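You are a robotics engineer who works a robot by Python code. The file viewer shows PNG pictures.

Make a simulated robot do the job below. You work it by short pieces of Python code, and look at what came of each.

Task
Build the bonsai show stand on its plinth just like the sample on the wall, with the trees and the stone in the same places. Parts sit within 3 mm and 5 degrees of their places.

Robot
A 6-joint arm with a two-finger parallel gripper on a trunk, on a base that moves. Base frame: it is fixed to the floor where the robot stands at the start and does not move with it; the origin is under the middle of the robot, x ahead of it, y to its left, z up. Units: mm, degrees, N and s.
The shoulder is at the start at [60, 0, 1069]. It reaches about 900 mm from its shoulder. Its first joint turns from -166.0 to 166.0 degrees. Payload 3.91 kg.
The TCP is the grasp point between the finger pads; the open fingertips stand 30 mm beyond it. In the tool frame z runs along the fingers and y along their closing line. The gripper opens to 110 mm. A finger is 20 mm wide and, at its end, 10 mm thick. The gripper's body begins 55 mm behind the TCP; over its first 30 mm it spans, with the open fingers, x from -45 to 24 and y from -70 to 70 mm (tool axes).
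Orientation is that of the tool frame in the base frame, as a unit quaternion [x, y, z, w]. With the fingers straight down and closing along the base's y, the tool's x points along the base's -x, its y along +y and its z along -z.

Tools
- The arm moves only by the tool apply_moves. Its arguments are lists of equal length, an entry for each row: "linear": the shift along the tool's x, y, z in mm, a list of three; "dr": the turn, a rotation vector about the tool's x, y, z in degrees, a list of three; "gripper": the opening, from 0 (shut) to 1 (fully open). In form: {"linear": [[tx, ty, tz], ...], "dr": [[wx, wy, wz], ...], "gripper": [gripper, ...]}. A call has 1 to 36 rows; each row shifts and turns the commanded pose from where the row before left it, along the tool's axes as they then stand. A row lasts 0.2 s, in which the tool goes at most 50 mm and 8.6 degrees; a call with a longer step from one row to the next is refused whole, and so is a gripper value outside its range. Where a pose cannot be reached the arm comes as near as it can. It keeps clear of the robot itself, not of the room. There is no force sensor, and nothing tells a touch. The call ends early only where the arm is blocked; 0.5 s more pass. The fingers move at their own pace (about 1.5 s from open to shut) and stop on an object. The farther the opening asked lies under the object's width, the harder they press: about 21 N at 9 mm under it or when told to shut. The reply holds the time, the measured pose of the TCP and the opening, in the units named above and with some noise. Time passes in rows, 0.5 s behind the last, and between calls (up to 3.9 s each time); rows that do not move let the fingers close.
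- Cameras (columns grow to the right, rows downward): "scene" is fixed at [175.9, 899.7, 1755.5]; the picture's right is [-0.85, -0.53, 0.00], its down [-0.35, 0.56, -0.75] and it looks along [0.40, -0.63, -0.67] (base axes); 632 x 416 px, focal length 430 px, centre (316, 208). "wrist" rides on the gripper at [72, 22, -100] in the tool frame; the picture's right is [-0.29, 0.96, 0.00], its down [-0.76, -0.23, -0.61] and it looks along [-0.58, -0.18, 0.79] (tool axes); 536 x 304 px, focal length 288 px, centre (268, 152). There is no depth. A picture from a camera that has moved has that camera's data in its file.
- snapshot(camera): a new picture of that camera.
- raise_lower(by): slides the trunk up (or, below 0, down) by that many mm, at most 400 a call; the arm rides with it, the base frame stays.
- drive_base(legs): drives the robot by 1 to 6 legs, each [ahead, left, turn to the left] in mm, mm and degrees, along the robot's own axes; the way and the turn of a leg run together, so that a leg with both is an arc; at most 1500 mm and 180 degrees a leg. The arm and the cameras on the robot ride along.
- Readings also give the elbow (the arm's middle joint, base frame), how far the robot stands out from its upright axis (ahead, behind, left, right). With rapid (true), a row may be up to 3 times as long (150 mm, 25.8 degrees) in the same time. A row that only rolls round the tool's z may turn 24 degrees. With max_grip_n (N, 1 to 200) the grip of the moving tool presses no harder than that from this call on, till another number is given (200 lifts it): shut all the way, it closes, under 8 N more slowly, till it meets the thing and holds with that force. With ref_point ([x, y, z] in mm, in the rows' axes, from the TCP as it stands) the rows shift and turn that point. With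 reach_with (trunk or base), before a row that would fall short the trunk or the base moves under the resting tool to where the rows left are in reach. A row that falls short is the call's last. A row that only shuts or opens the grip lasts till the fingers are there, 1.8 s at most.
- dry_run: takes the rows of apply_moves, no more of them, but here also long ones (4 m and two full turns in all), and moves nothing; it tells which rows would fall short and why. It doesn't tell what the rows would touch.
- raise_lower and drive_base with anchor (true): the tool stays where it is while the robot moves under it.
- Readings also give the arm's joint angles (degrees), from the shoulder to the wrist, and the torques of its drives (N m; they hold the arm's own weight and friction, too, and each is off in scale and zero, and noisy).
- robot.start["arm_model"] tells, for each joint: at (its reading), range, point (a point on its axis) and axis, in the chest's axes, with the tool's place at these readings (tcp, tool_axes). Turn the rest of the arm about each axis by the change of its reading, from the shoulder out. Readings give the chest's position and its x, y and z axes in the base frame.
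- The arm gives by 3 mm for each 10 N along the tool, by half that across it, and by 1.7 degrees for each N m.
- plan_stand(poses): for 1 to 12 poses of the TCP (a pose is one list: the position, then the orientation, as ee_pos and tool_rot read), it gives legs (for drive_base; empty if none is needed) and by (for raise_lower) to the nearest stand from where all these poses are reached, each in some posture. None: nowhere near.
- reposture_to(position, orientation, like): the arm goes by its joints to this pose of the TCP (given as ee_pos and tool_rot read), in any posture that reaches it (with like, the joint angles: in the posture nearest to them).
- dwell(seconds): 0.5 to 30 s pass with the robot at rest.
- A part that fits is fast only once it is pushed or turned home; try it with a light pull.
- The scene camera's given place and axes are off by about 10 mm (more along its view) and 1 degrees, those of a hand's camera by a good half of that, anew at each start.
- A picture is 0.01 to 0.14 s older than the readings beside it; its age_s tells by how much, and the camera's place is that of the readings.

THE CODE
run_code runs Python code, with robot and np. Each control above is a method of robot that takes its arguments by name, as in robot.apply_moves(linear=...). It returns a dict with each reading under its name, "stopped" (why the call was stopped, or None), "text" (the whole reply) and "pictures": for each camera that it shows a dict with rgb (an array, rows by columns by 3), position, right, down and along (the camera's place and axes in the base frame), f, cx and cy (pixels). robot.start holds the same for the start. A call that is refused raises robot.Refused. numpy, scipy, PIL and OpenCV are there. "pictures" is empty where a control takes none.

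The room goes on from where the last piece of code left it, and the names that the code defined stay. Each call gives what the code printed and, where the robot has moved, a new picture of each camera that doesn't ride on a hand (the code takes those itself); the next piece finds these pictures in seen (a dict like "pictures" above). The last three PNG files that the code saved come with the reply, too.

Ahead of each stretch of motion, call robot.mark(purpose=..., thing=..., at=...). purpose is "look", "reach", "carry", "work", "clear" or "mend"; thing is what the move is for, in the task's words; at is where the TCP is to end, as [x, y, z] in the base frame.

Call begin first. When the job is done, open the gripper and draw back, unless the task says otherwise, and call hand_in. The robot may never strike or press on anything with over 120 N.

Request:
begin()

```text
The code runs in /workdir/runs/start0.
clock: 0.0
ee_pos: [306.9, -323.8, 1069.9]
tool_rot: [0.0, 1.0, 0.0, 0.0]
finger_gap: 110.1
joint angles: [52.7, 20.9, 0.0, 89.4, 0.0, 69.7, -52.7]
joint torques: [-0.76, -10.92, -0.09, -6.52, 0.07, 0.1, -0.06]
elbow: [121.6, -82.3, 1416.9]
trunk travel left (down, up): [-509.0, 81.0]
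robot x, y, heading: [-1.3, -1.4, 0.1]
stands out: [361.0, 296.0, 296.0, 394.0]
chest position: [-0.8, -0.3, 1069.6]
chest axes: [[1.0, 0.0, -0.0002], [0.0, 1.0, 0.0002], [0.0002, -0.0002, 1.0]]
at 0 s; pictures: scene
```

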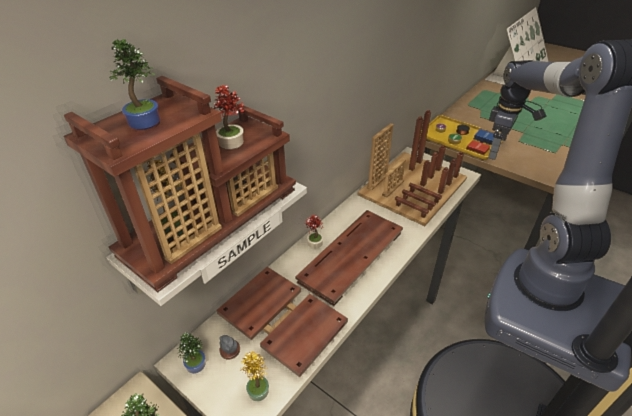

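```python
import numpy as np, cv2
from PIL import Image
print(robot.start.keys())
print(robot.start['arm_model'])
print(robot.start['text'])
for k,p in robot.start['pictures'].items():
    print(k,{a:b for a,b in p.items() if a!='rgb'})
s=robot.snapshot(camera='scene'); w=robot.snapshot(camera='wrist')
print(s.keys())
S=s['pictures']['scene']; W=w['pictures']['wrist']
print({a:b for a,b in W.items() if a!='rgb'})
Image.fromarray(S['rgb']).resize((1896,1248),Image.LANCZOS).save('s.png')
Image.fromarray(W['rgb']).resize((1072,608),Image.LANCZOS).save('w.png')
```

```text
dict_keys(['stopped', 'text', 'clock', 'ee_pos', 'tool_rot', 'finger_gap', 'joint angles', 'joint torques', 'elbow', 'trunk travel left (down, up)', 'robot x, y, heading', 'stands out', 'chest position', 'chest axes', 'pictures', 'arm_model'])
{'at': [52.68, 20.92, 0.0, 89.4, 0.02, 69.66, -52.73], 'range': [[-164.0, 164.0], [-84.0, 118.0], [0.0, 0.0], [2.0, 152.0], [-164.0, 164.0], [-115.0, 115.0], [-172.0, 172.0]], 'point': [[59.8, 0.2, -165.5], [59.8, 0.2, 0.2], [83.4, -30.8, 102.2], [121.5, -80.8, 350.9], [176.3, -152.7, 285.5], [306.2, -323.1, 206.2], [306.2, -323.1, 136.2]], 'axis': [[0.0002, -0.0002, -1.0], [0.7953, 0.6062, 0.0], [0.0, 0.0, 0.0], [0.7953, 0.6062, 0.0], [0.5685, -0.7459, -0.347], [0.7954, 0.6061, 0.0003], [0.0006, -0.0002, -1.0]], 'slides': [False, False, False, False, False, False, False], 'tcp': [306.3, -323.2, 1.2], 'tool_axes': [[-1.0, -0.0007, -0.0006], [-0.0007, 1.0, -0.0002], [0.0006, -0.0002, -1.0]]}
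clock: 0.0
ee_pos: [306.9, -323.8, 1069.9]
tool_rot: [0.0, 1.0, 0.0, 0.0]
finger_gap: 110.1
joint angles: [52.7, 20.9, 0.0, 89.4, 0.0, 69.7, -52.7]
joint torques: [-0.76, -10.92, -0.09, -6.52, 0.07, 0.1, -0.06]
elbow: [121.6, -82.3, 1416.9]
trunk travel left (down, up): [-509.0, 81.0]
robot x, y, heading: [-1.3, -1.4, 0.1]
stands out: [361.0, 296.0, 296.0, 394.0]
chest position: [-0.8, -0.3, 1069.6]
chest axes: [[1.0, 0.0, -0.0002], [0.0, 1.0, 0.0002], [0.0002, -0.0002, 1.0]]
scene {'position': array([ 175.9,  899.7, 1755.5]), 'right': array([-0.8475, -0.5309,  0.    ]), 'down': array([-0.3531,  0.5636, -0.7468]), 'along': array([ 0.3964, -0.6329, -0.6651]), 'f': 429.9, 'cx': 316.0, 'cy': 208.0, 'age_s': 0.045}
wrist {'position': array([ 235.8, -302.3, 1169.6]), 'right': array([ 2.890e-01,  9.574e-01, -7.000e-04]), 'down': array([ 0.761 , -0.2293,  0.6068]), 'along': array([ 0.5807, -0.1758, -0.7949]), 'f': 287.8, 'cx': 268.0, 'cy': 152.0, 'age_s': 0.031}
dict_keys(['stopped', 'text', 'taken', 'pictures'])
{'position': array([ 235.8, -302.3, 1169.6]), 'right': array([ 2.890e-01,  9.574e-01, -7.000e-04]), 'down': array([ 0.761 , -0.2293,  0.6068]), 'along': array([ 0.5807, -0.1758, -0.7949]), 'f': 287.8, 'cx': 268.0, 'cy': 152.0, 'age_s': 0.031}
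at 0 s; pictures: s.png, w.png
```

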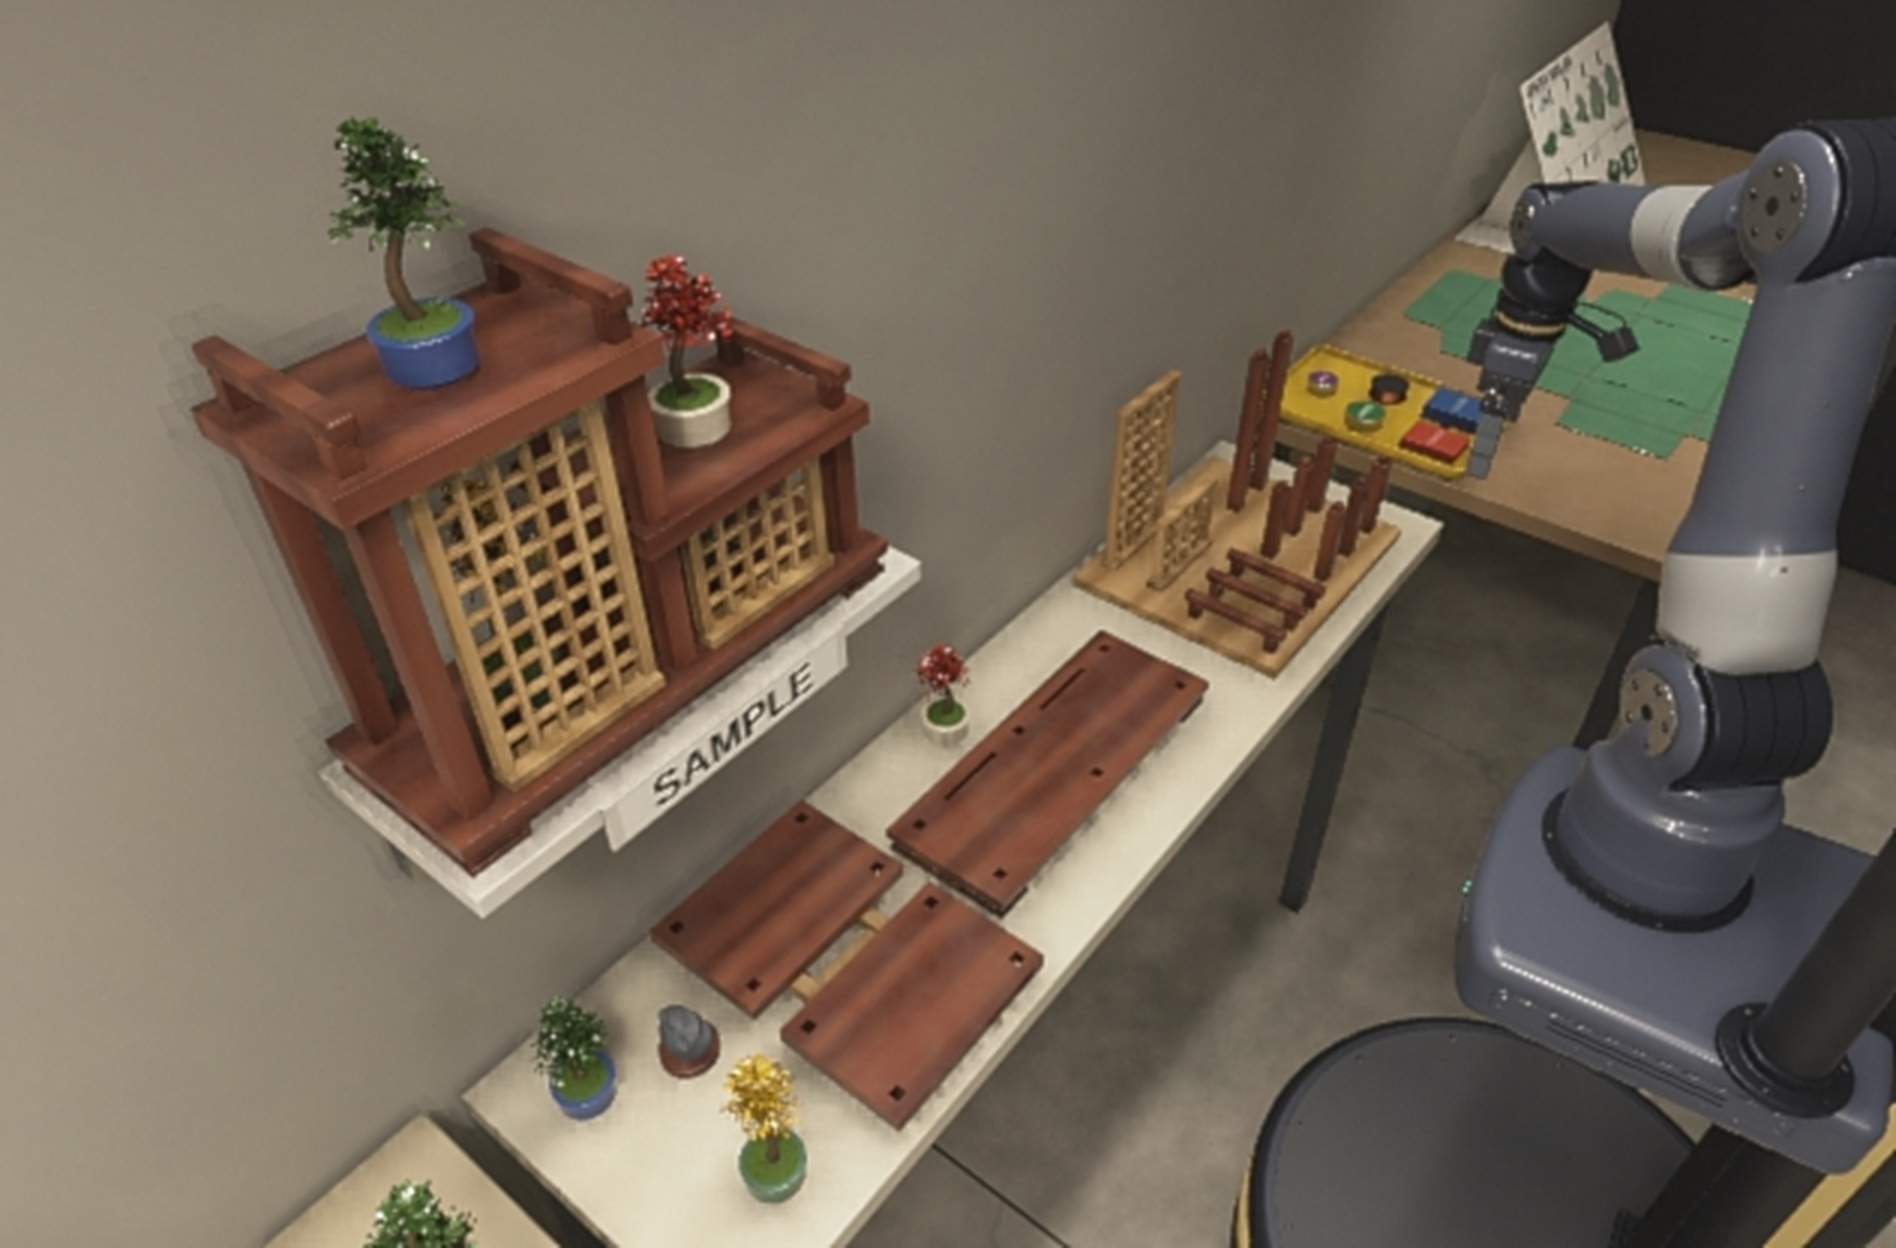

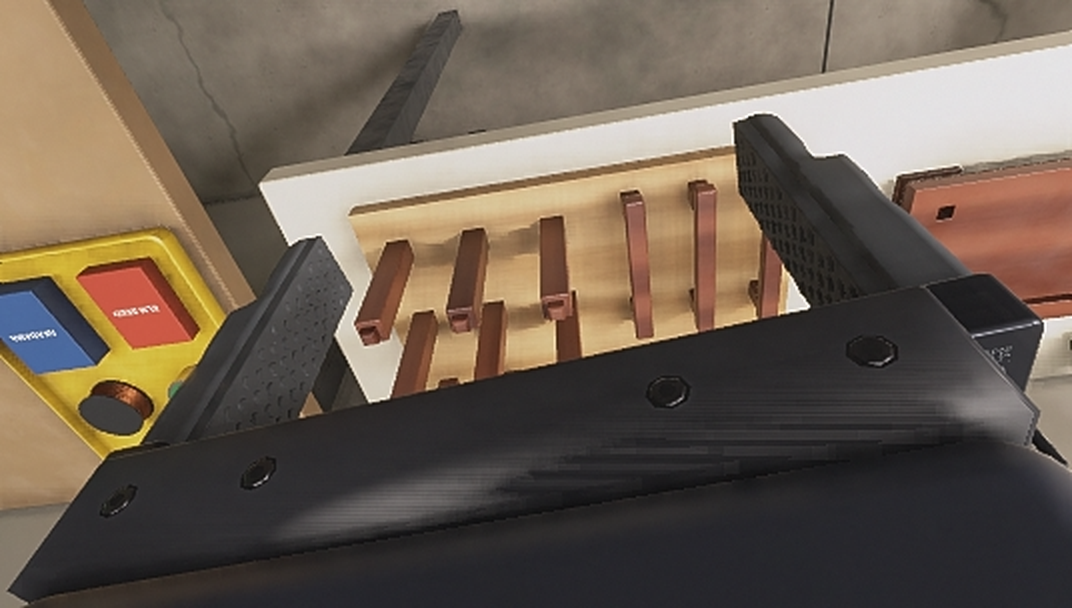

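```python
def snap(cam,n=1):
    ps=[robot.snapshot(camera=cam)['pictures'][cam] for i in range(n)]
    p=dict(ps[-1]); p['rgb']=np.mean([q['rgb'].astype(np.float32) for q in ps],0)
    for k in ['position','right','down','along']:
        p[k]=np.mean([np.array(q[k],float) for q in ps],0)
    return p
def crop(p,x0,y0,x1,y1,z,name,gain=1.0,gamma=1.0,grid=0):
    a=np.clip(p['rgb'].astype(np.float32)*gain,0,255)
    a=(255*(a/255)**gamma)
    M=np.array([[1/z,0,x0+0.5/z-0.5],[0,1/z,y0+0.5/z-0.5]],float)
    im=cv2.warpAffine(a,M,(int((x1-x0)*z),int((y1-y0)*z)),flags=cv2.INTER_CUBIC|cv2.WARP_INVERSE_MAP)
    im=np.clip(im,0,255).astype(np.uint8)
    if name: Image.fromarray(im).save(name)
    return im
S0=snap('scene',12); W0=snap('wrist',8)
crop(S0,50,30,320,310,5,'a.png',gamma=0.8)
crop(S0,200,190,420,390,7,'b.png',gamma=0.8)
crop(S0,350,100,490,235,10,'c.png',gamma=0.8);
```

```text
at 0 s; pictures: a.png, b.png, c.png
```

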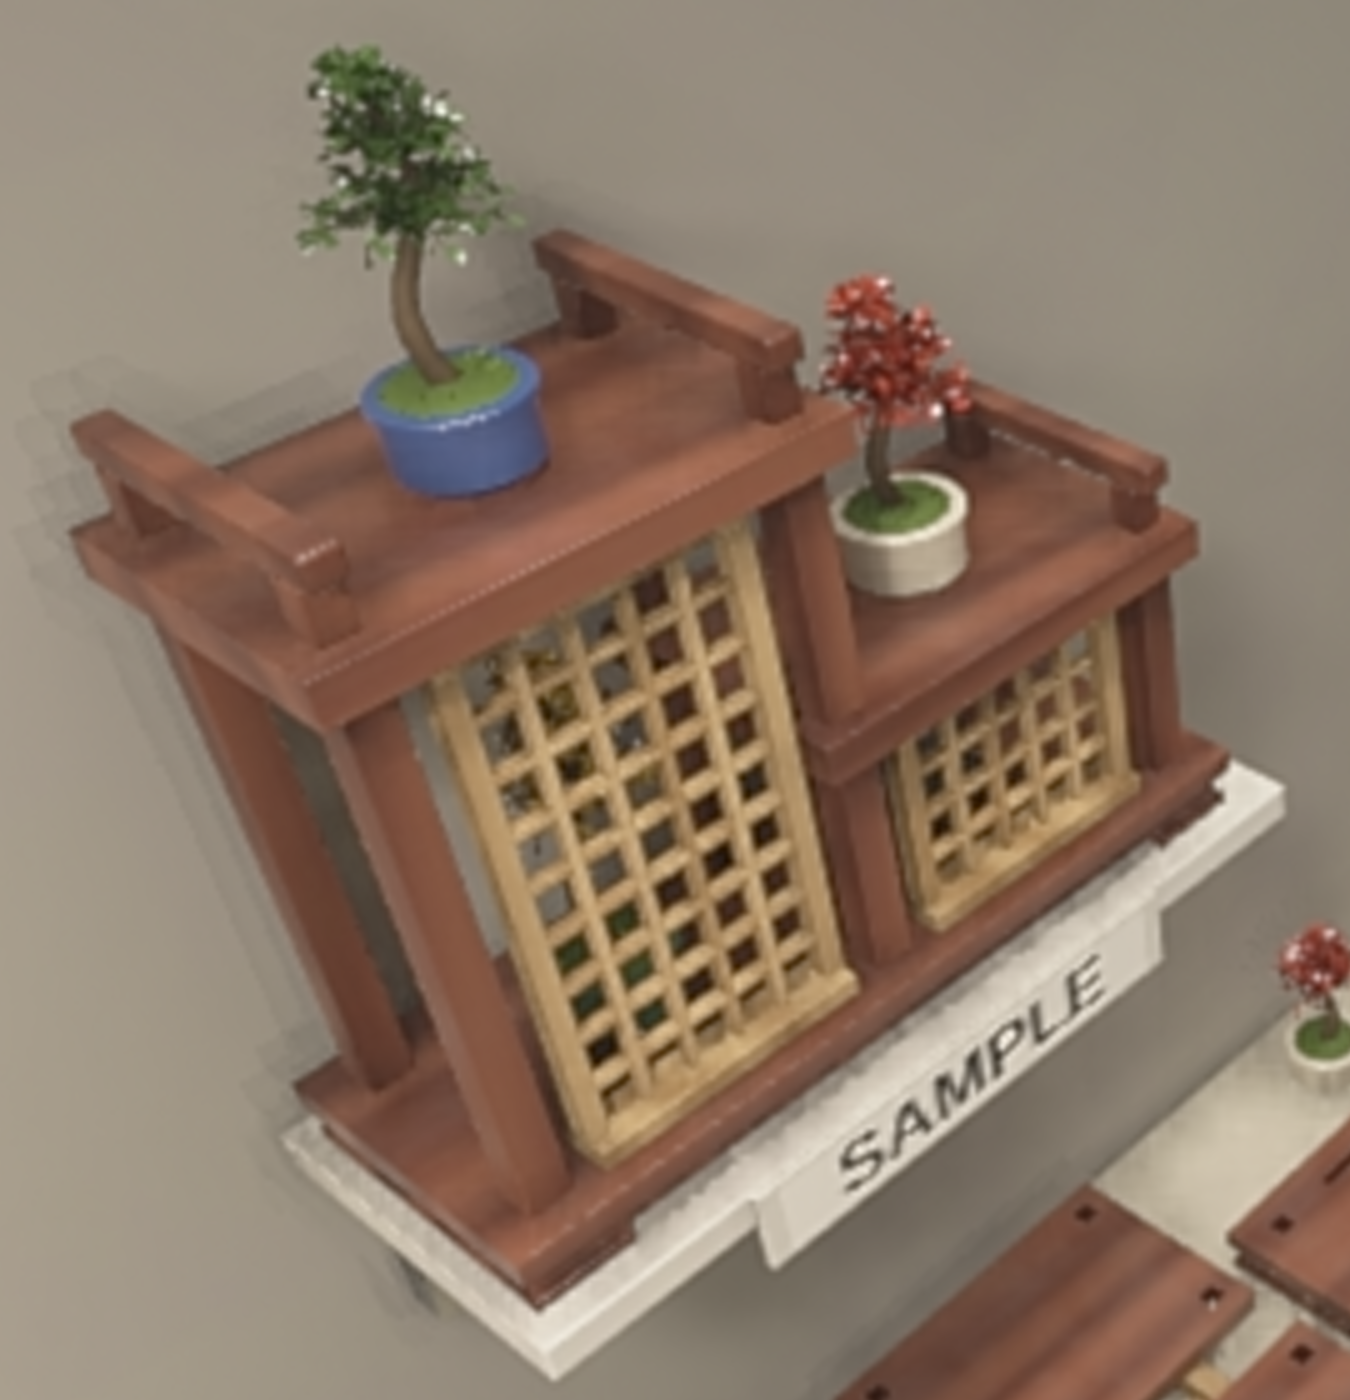

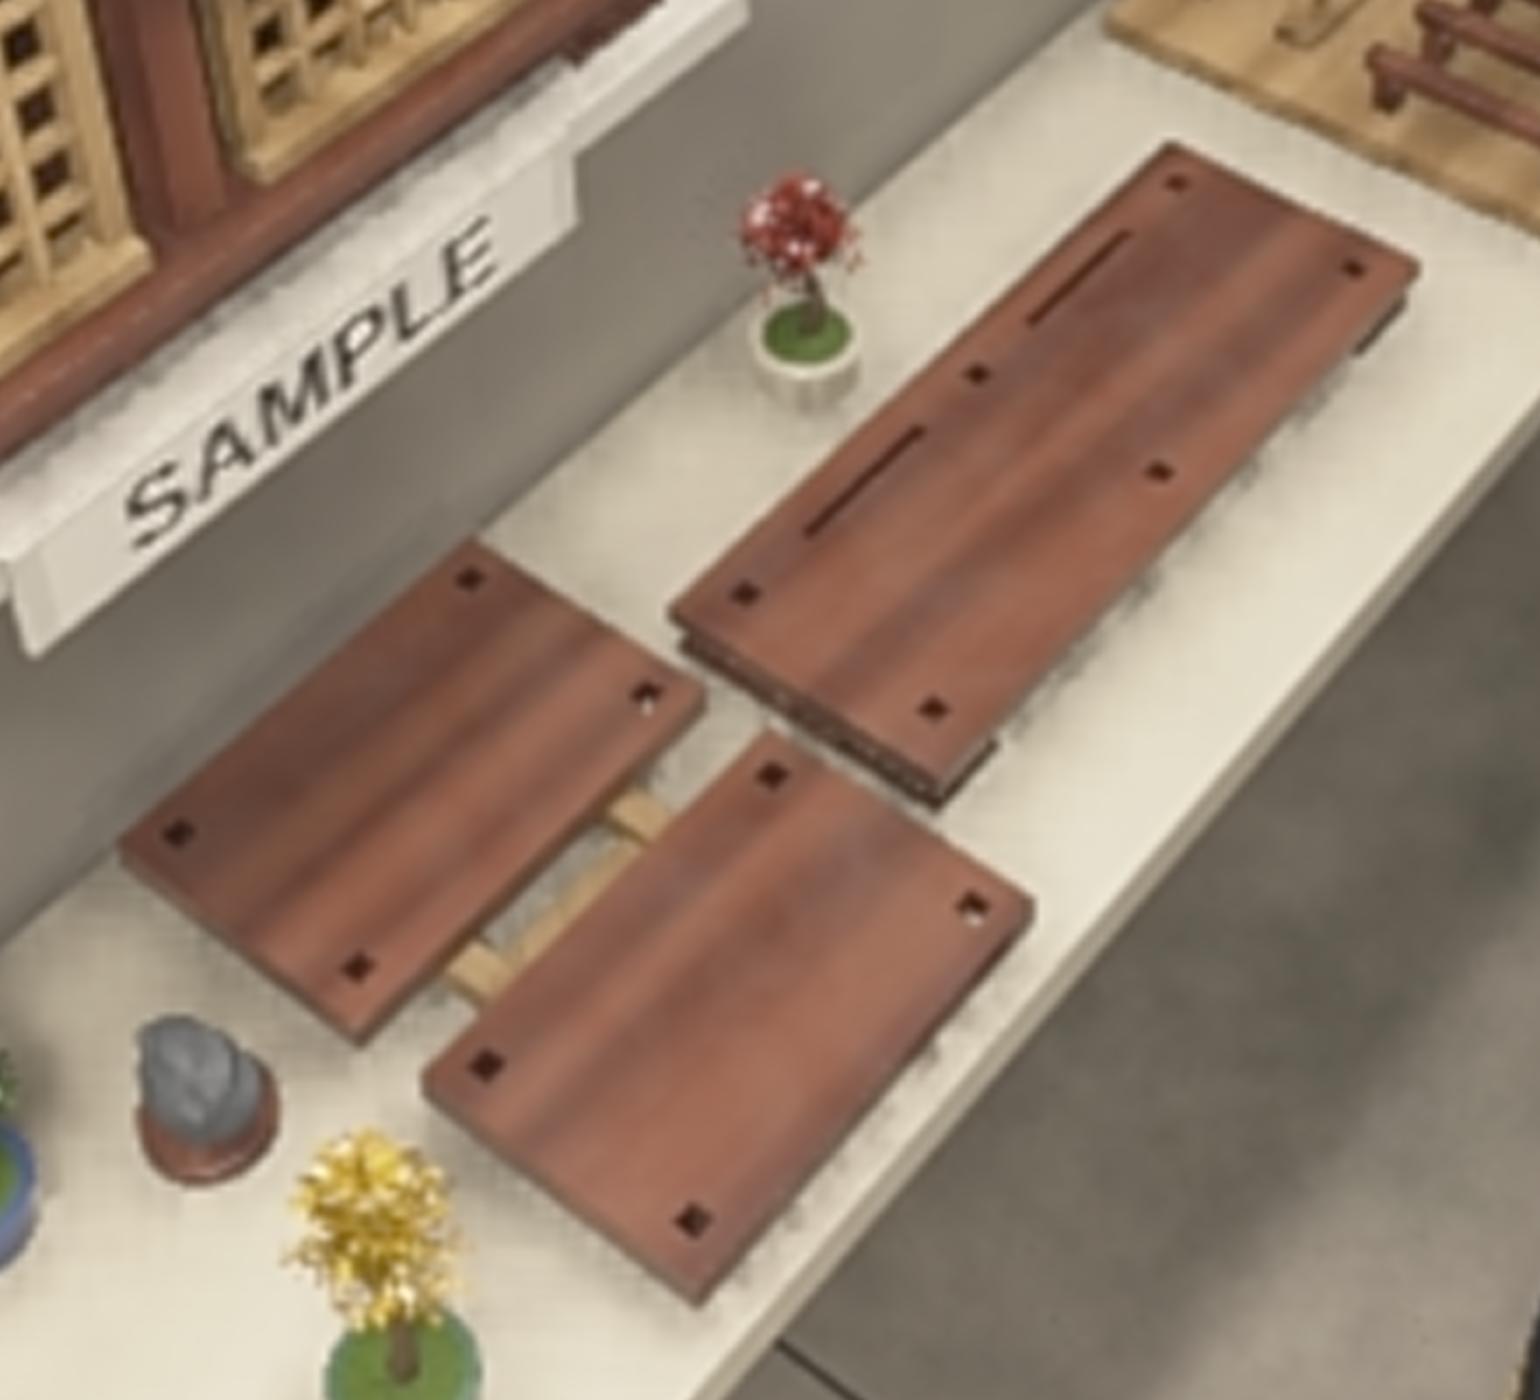

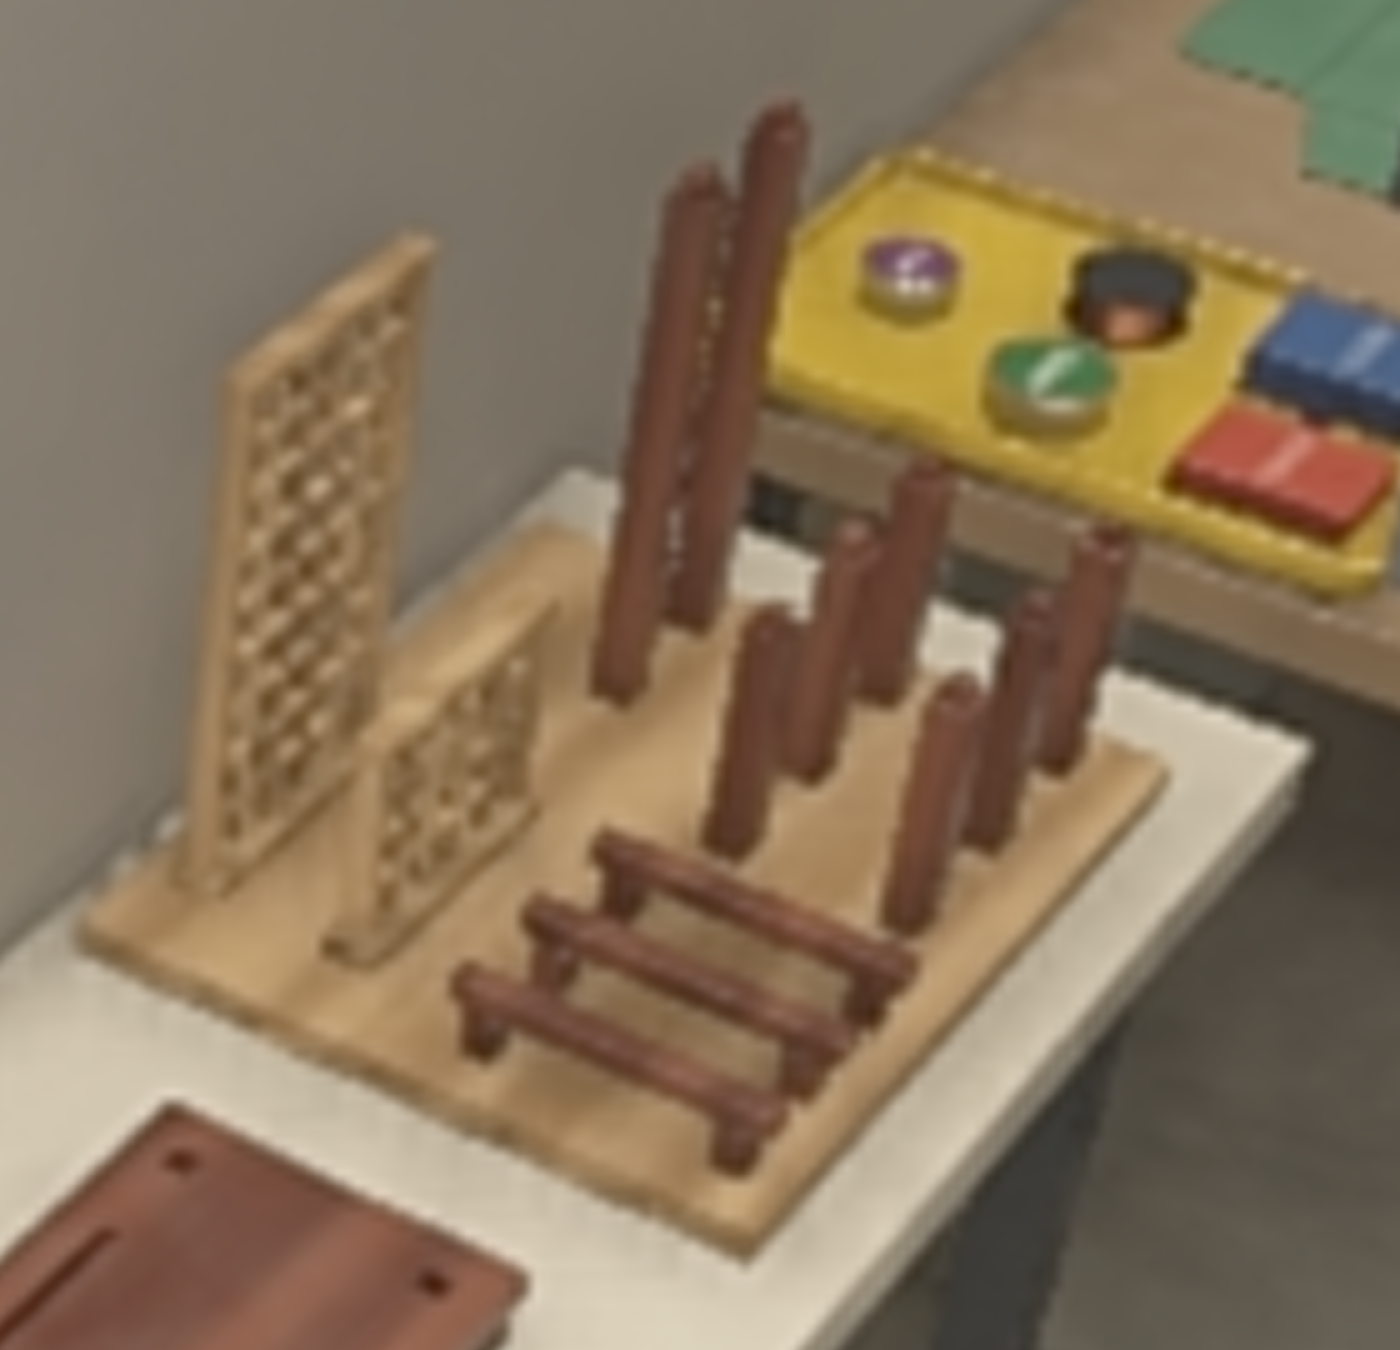

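```python
def ray(p,u,v):
    d=np.array(p['along'])+(u-p['cx'])/p['f']*np.array(p['right'])+(v-p['cy'])/p['f']*np.array(p['down'])
    return np.array(p['position'],float),d/np.linalg.norm(d)
def tri(obs):
    A=np.zeros((3,3));b=np.zeros(3)
    for p,u,v in obs:
        o,d=ray(p,u,v);M=np.eye(3)-np.outer(d,d);A+=M;b+=M@o
    X=np.linalg.solve(A,b)
    return X,[float(np.linalg.norm(np.cross(X-ray(*o)[0],ray(*o)[1]))) for o in obs]
def onz(p,u,v,z):
    o,d=ray(p,u,v);return o+d*(z-o[2])/d[2]
def proj(p,X):
    d=np.array(X,float)-p['position'];zz=d@p['along']
    return np.stack([p['cx']+p['f']*(d@p['right'])/zz,p['cy']+p['f']*(d@p['down'])/zz],-1)
np.set_printoptions(precision=2,suppress=True,linewidth=160)
print('table corner',tri([(S0,350+131,100+74.5),(W0,130,91.5)]))
print('rack corner',tri([(S0,350+116.8,100+76.5),(W0,175,107)]))
print('plinth hole',tri([(S0,350+43.2,100+128.1),(W0,472.5,106)]))
print('post top',tri([(S0,350+96,100+68),(W0,278,155)]))
print('post top',tri([(S0,350+111,100+53),(W0,185,167)]))
crop(W0,120,60,536,220,4,'a.png',gamma=0.8);
```

```text
table corner (array([ 350.42, -561.65,  754.29]), [12.130124469510623, 12.130124469510712])
rack corner (array([ 388.82, -498.94,  770.33]), [11.656306406113476, 11.656306406113481])
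plinth hole (array([501.54, -74.66, 792.56]), [12.390612173236269, 12.390612173236114])
post top (array([ 439.08, -350.39,  884.25]), [11.082349574539581, 11.08234957453976])
post top (array([ 423.77, -467.77,  884.22]), [11.21340799517328, 11.21340799517329])
at 0 s; pictures: a.png
```

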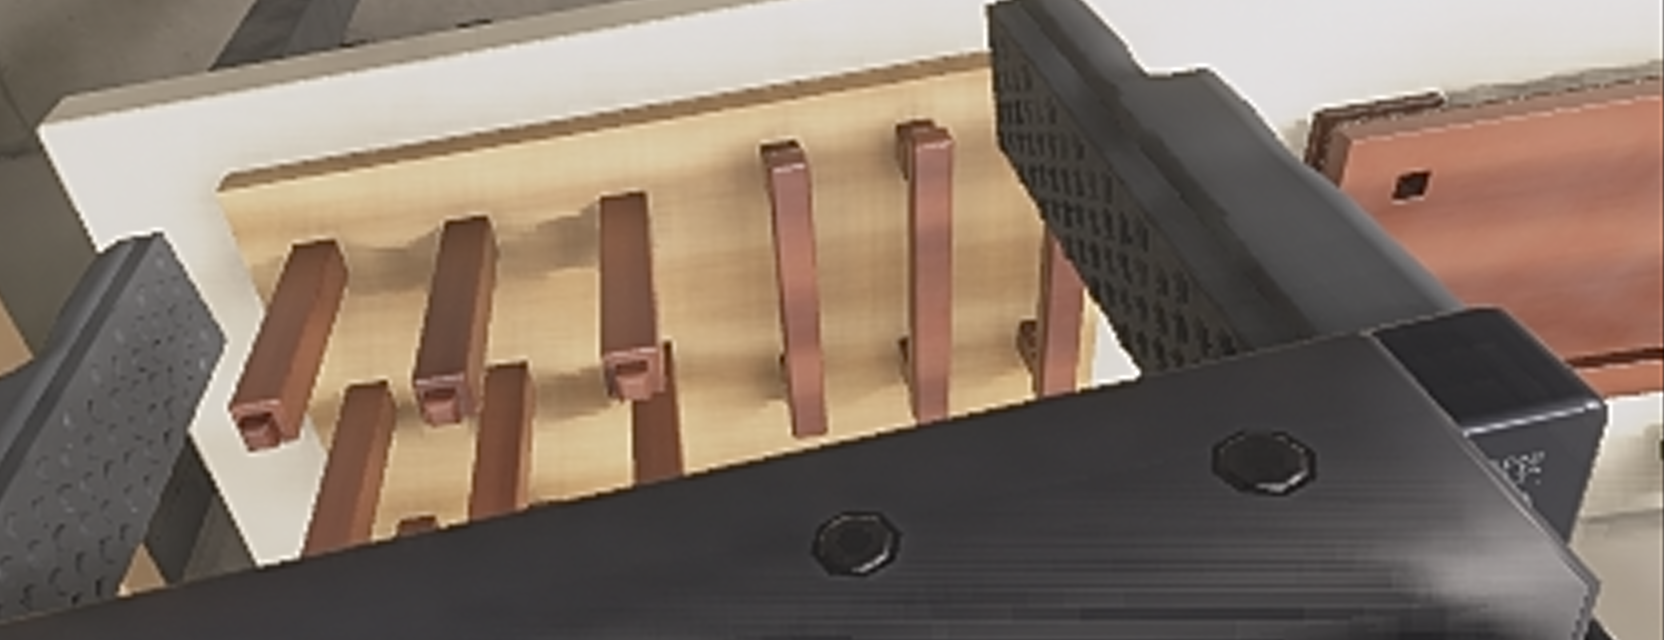

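```python
def B(x,y): return (200+(x+0.5)/7-0.5,190+(y+0.5)/7-0.5)
def C(x,y): return (350+(x+0.5)/10-0.5,100+(y+0.5)/10-0.5)
def A_(x,y): return (50+(x+0.5)/5-0.5,30+(y+0.5)/5-0.5)
zt=750
print('table',[onz(S0,*q,zt) for q in [C(1310,745),C(570,468),(464/3,1098/3),(835/3,1240/3)]])
print('plinth corners',[onz(S0,*B(*q),785) for q in [(668,612),(940,780),(1420,265),(1172,142)]])
print('plinth holes',[onz(S0,*B(*q),785) for q in [(745,594),(933,708),(977,374),(1158,471),(1176,182),(1352,268)]])
print('slots',[onz(S0,*B(*q),785) for q in [(806,535),(923,428),(1030,323),(1129,232)]])
print('shelfA',[onz(S0,*B(*q),780) for q in [(120,845),(360,1030),(706,688),(474,538),(177,833),(357,966),(646,692),(469,578)]])
print('shelfB',[onz(S0,*B(*q),780) for q in [(423,1078),(699,1290),(1035,903),(770,730),(486,1066),(692,1220),(972,906),(772,774)]])
print('rack',[onz(S0,*C(*q),765) for q in [(78,920),(745,1240),(1168,765),(545,520)]])
print('posts',[onz(S0,*C(*q),765) for q in [(618,690),(690,618),(733,845),(808,770),(880,692),(910,920),(995,838),(1060,762)]])
print('rails',[onz(S0,*C(*q),765) for q in [(483,1045),(733,1160),(553,972),(803,1085),(622,905),(865,1012)]])
print('latt',[onz(S0,*C(*q),765) for q in [(200,888),(345,955),(530,812)]])
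print('trees',[onz(S0,x/3,y/3,750) for x,y in [(945,728),(585,1098),(688,1052),(772,1178)]])
```

```text
table [array([ 341.61, -561.16,  750.  ]), array([ 659.77, -587.9 ,  750.  ]), array([801.6 , 657.28, 750.  ]), array([473.09, 587.57, 750.  ])]
plinth corners [array([647.11, 261.11, 785.  ]), array([510.27, 273.92, 785.  ]), array([467.61, -92.06, 785.  ]), array([ 603.31, -107.28,  785.  ])]
plinth holes [array([625.47, 236.37, 785.  ]), array([530.16, 245.4 , 785.  ]), array([606.44,  76.67, 785.  ]), array([511.93,  85.28, 785.  ]), array([588.73, -82.83, 785.  ]), array([493.38, -73.59, 785.  ])]
slots [array([621.07, 196.05, 785.  ]), array([610.28, 117.37, 785.  ]), array([601.91,  36.35, 785.  ]), array([591.67, -40.37, 785.  ])]
shelfA [array([764.03, 464.27, 780.  ]), array([635.63, 478.32, 780.  ]), array([614.61, 282.02, 780.  ]), array([741.46, 268.36, 780.  ]), array([749.11, 448.43, 780.  ]), array([653.33, 457.85, 780.  ]), array([633.99, 296.52, 780.  ]), array([730.1 , 286.95, 780.  ])]
shelfB [array([604.23, 481.59, 780.  ]), array([475.59, 495.47, 780.  ]), array([453.15, 300.24, 780.  ]), array([581.5 , 285.82, 780.  ]), array([587.9 , 465.68, 780.  ]), array([491.77, 475.59, 780.  ]), array([472.69, 314.03, 780.  ]), array([569.36, 303.27, 780.  ])]
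rack [array([ 686.92, -198.18,  765.  ]), array([ 420.08, -167.85,  765.  ]), array([ 381.03, -498.41,  765.  ]), array([ 646.11, -525.06,  765.  ])]
posts [array([ 575.76, -432.5 ,  765.  ]), array([ 570.28, -492.11,  765.  ]), array([ 502.25, -365.25,  765.  ]), array([ 495.22, -423.22,  765.  ]), array([ 489.55, -484.98,  765.  ]), array([ 431.68, -358.07,  765.  ]), array([ 421.59, -420.68,  765.  ]), array([ 416.23, -478.56,  765.  ])]
rails [array([ 534.47, -212.57,  765.  ]), array([ 438.13, -202.87,  765.  ]), array([ 529.54, -262.36,  765.  ]), array([ 431.89, -251.98,  765.  ]), array([ 523.37, -310.74,  765.  ]), array([ 427.42, -300.52,  765.  ])]
latt [array([ 657.79, -238.09,  765.  ]), array([ 596.52, -231.55,  765.  ]), array([ 573.79, -343.72,  765.  ])]
trees [array([688.68,  87.04, 750.  ]), array([716.51, 603.98, 750.  ]), array([671.61, 526.51, 750.  ]), array([543.45, 575.02, 750.  ])]
at 0 s; pictures: none, as the robot has not moved
```

```python
for z in [1100,1130,1160,1190,1220]:
    a,b,c=[onz(S0,*A_(*q),z) for q in [(530,1275),(293,1088),(1228,752)]]
    print(z,a,b,c,np.linalg.norm(a-b),np.linalg.norm(a-c))
    print('  wallshelf',[onz(S0,*A_(*q),z-30) for q in [(552,1352),(285,1135),(1285,790)]])
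crop(S0,470,30,632,175,8,'a.png',gamma=0.7)
crop(S0,80,290,300,416,7,'b.png',gamma=0.8)
crop(S0,400,180,632,416,5,'c.png',gamma=0.7);
```

```text
1100 [ 709.47  625.08 1100.  ] [ 867.75  609.24 1100.  ] [ 665.46  215.   1100.  ] 159.07539672845027 412.4321322148101
  wallshelf [array([ 698.07,  634.08, 1070.  ]), array([ 879.48,  615.64, 1070.  ]), array([ 645.87,  194.2 , 1070.  ])]
1130 [ 685.05  637.65 1130.  ] [ 836.09  622.53 1130.  ] [ 643.05  246.34 1130.  ] 151.79505820540905 393.55651975646646
  wallshelf [array([ 675.22,  645.71, 1100.  ]), array([ 848.69,  628.07, 1100.  ]), array([ 625.3 ,  225.07, 1100.  ])]
1160 [ 660.63  650.21 1160.  ] [ 804.42  635.83 1160.  ] [ 620.65  277.67 1160.  ] 144.51471968236797 374.68090729812286
  wallshelf [array([ 652.37,  657.33, 1130.  ]), array([ 817.89,  640.5 , 1130.  ]), array([ 604.73,  255.95, 1130.  ])]
1190 [ 636.21  662.78 1190.  ] [ 772.76  649.12 1190.  ] [ 598.24  309.01 1190.  ] 137.23438115932674 355.80529483977904
  wallshelf [array([ 629.52,  668.96, 1160.  ]), array([ 787.1 ,  652.94, 1160.  ]), array([ 584.17,  286.82, 1160.  ])]
1220 [ 611.79  675.35 1220.  ] [ 741.1   662.41 1220.  ] [ 575.84  340.35 1220.  ] 129.9540426362854 336.9296823814353
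  wallshelf [array([ 606.66,  680.58, 1190.  ]), array([ 756.31,  665.37, 1190.  ]), array([ 563.6,  317.7, 1190. ])]
at 0 s; pictures: a.png, b.png, c.png
```

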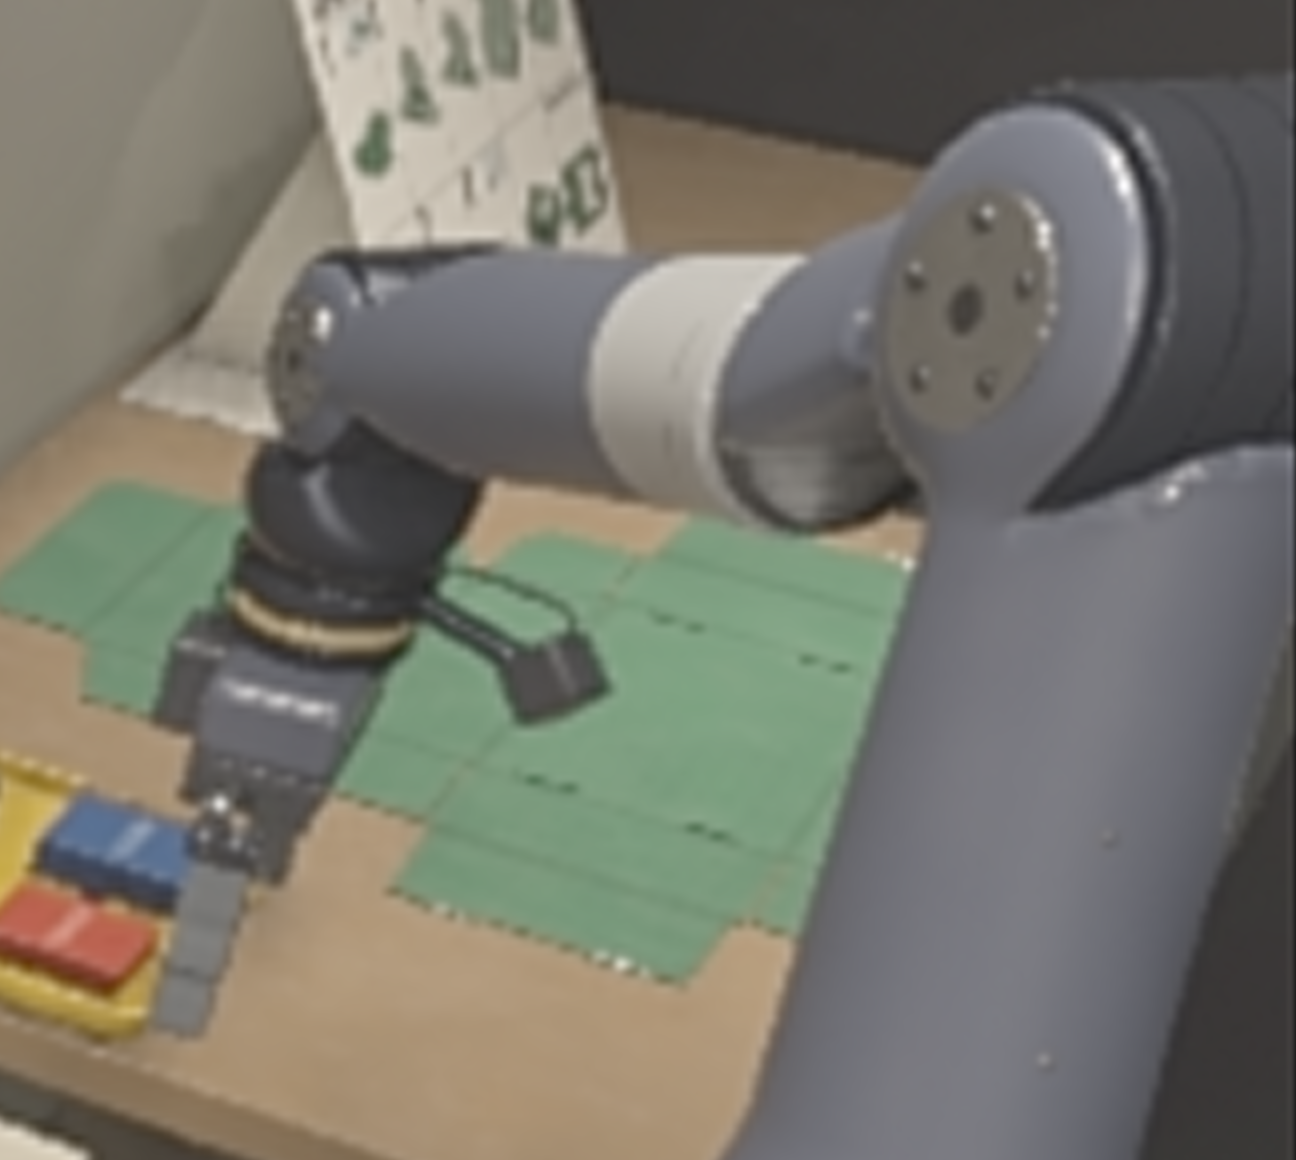

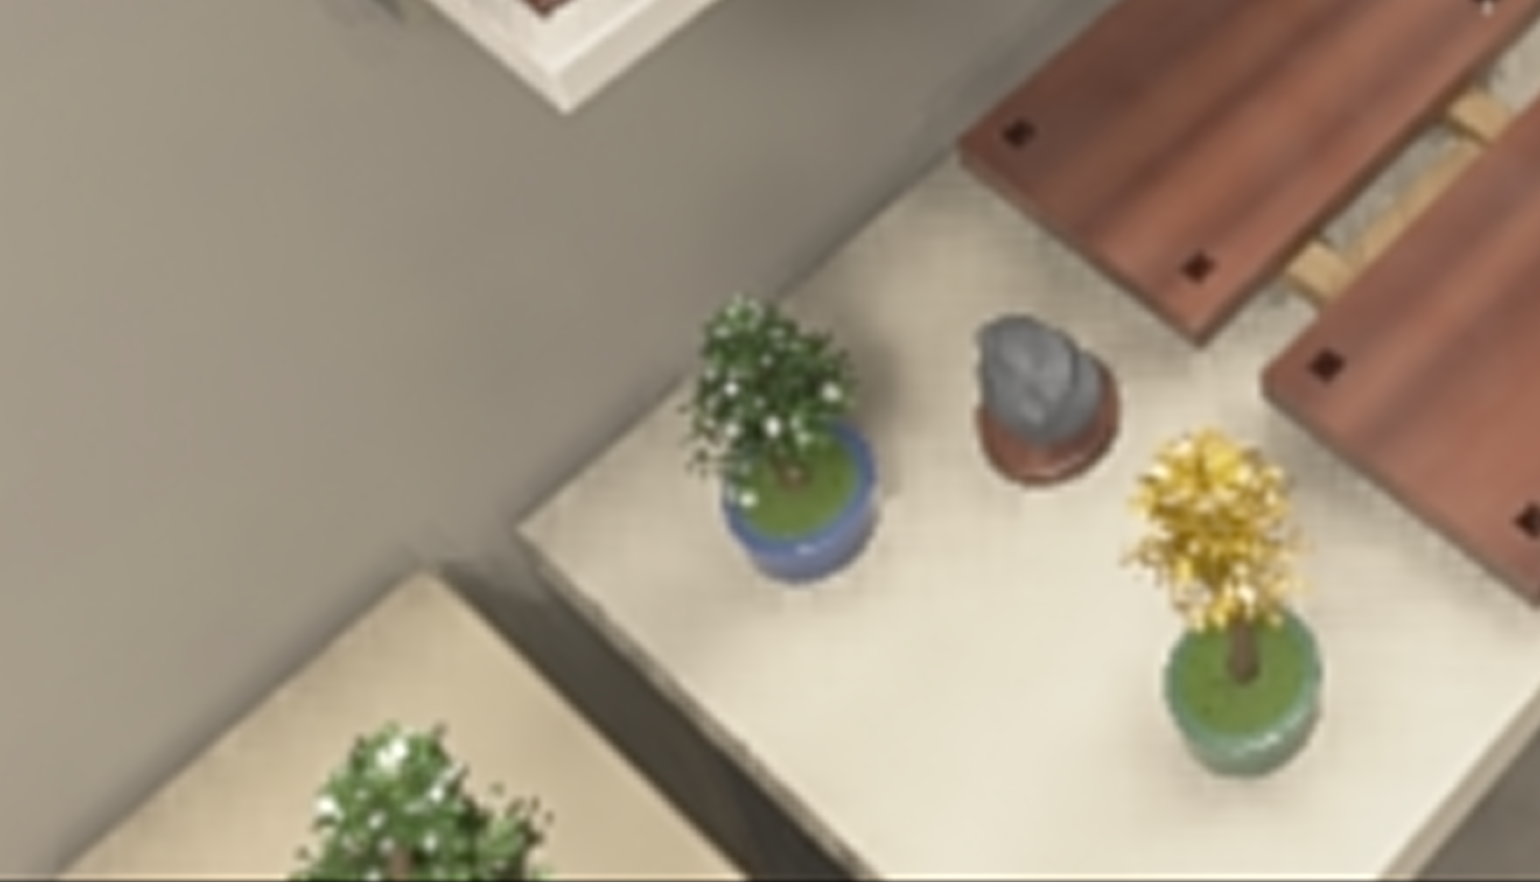

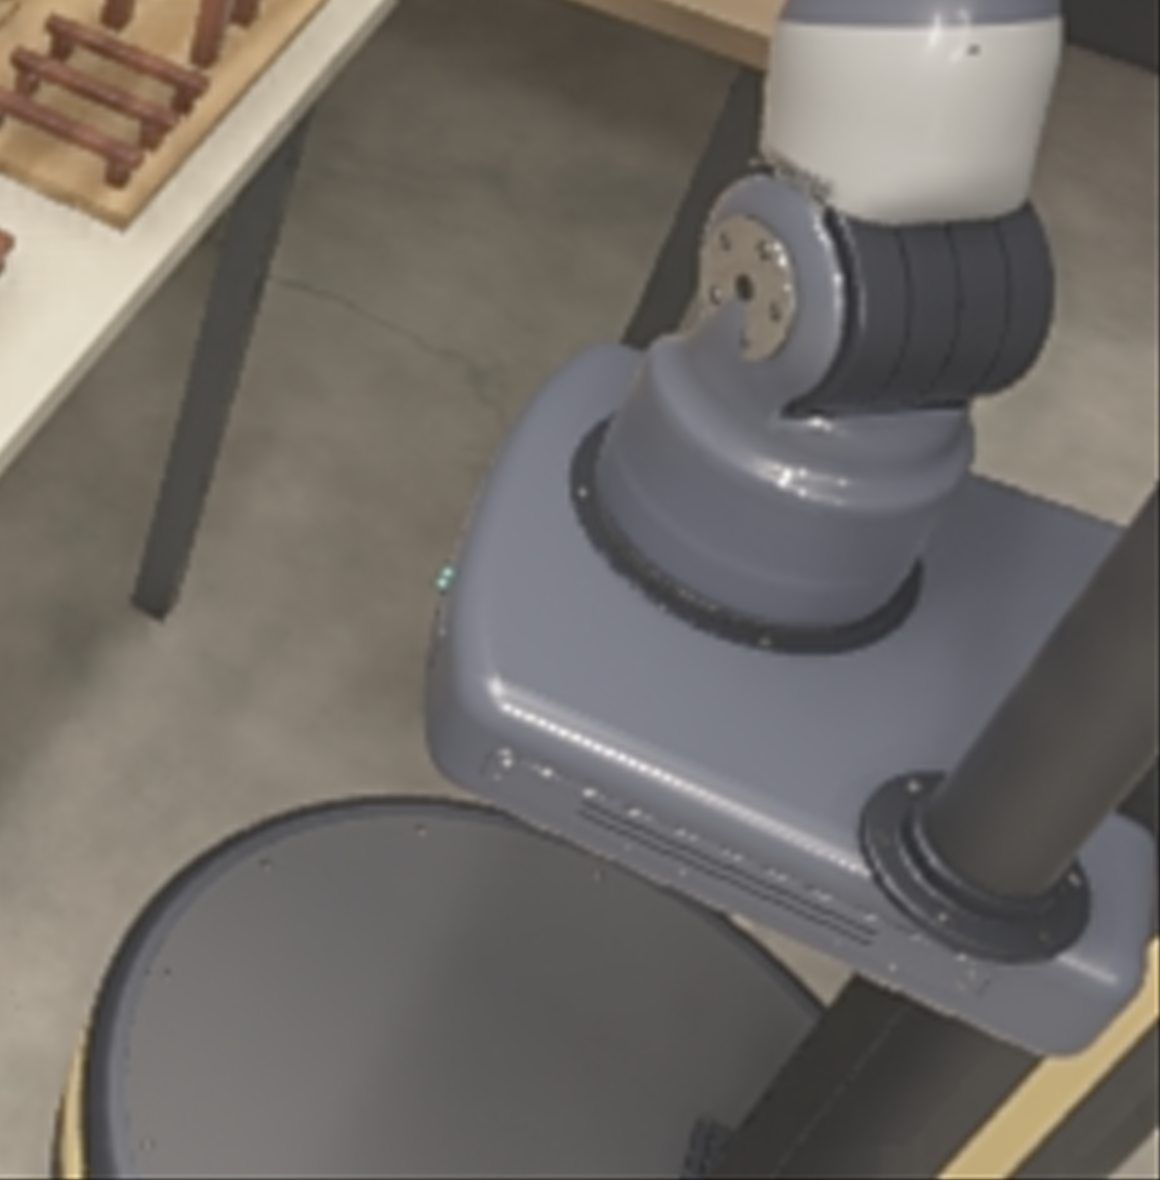

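```python
from scipy.spatial.transform import Rotation as Rot, Slerp
from scipy.optimize import least_squares
for i in range(4):
    r=robot.snapshot(camera='wrist'); p=r['pictures']['wrist']; print(r['text'],r['taken'],p['position'],np.round(p['right'],4).tolist(),p['age_s'],p['rgb'].mean())
r=robot.dry_run(linear=[[0,0,10]],dr=[[0,0,0]],gripper=[1]); print(r)
print([onz(S0,*A_(*q),1172) for q in [(605,1165),(858,992),(940,932),(1140,792)]])
import os; print(os.listdir('.'))
```

```text
taken  [ 235.8 -302.3 1169.6] [0.289, 0.9574, -0.0007] 0.031 90.01444258968316
taken  [ 235.8 -302.3 1169.6] [0.289, 0.9574, -0.0007] 0.031 94.70347685912543
taken  [ 235.8 -302.3 1169.6] [0.289, 0.9574, -0.0007] 0.031 87.07079323775858
taken  [ 235.8 -302.3 1169.6] [0.289, 0.9574, -0.0007] 0.031 88.6174063891071
{'stopped': None, 'text': 'every row is in reach', 'every row is in reach': '', 'pictures': {}}
[array([ 665.92,  606.58, 1172.  ]), array([ 648.52,  491.49, 1172.  ]), array([ 643.72,  448.03, 1172.  ]), array([ 628.11,  333.47, 1172.  ])]
['now.json', '.link', '.new', 'a.png', '.mark', 'c.png', 's.png', 'w.png', '.shown', 'printed.txt', 'pics', 'b.png']
at 0 s; pictures: scene
```

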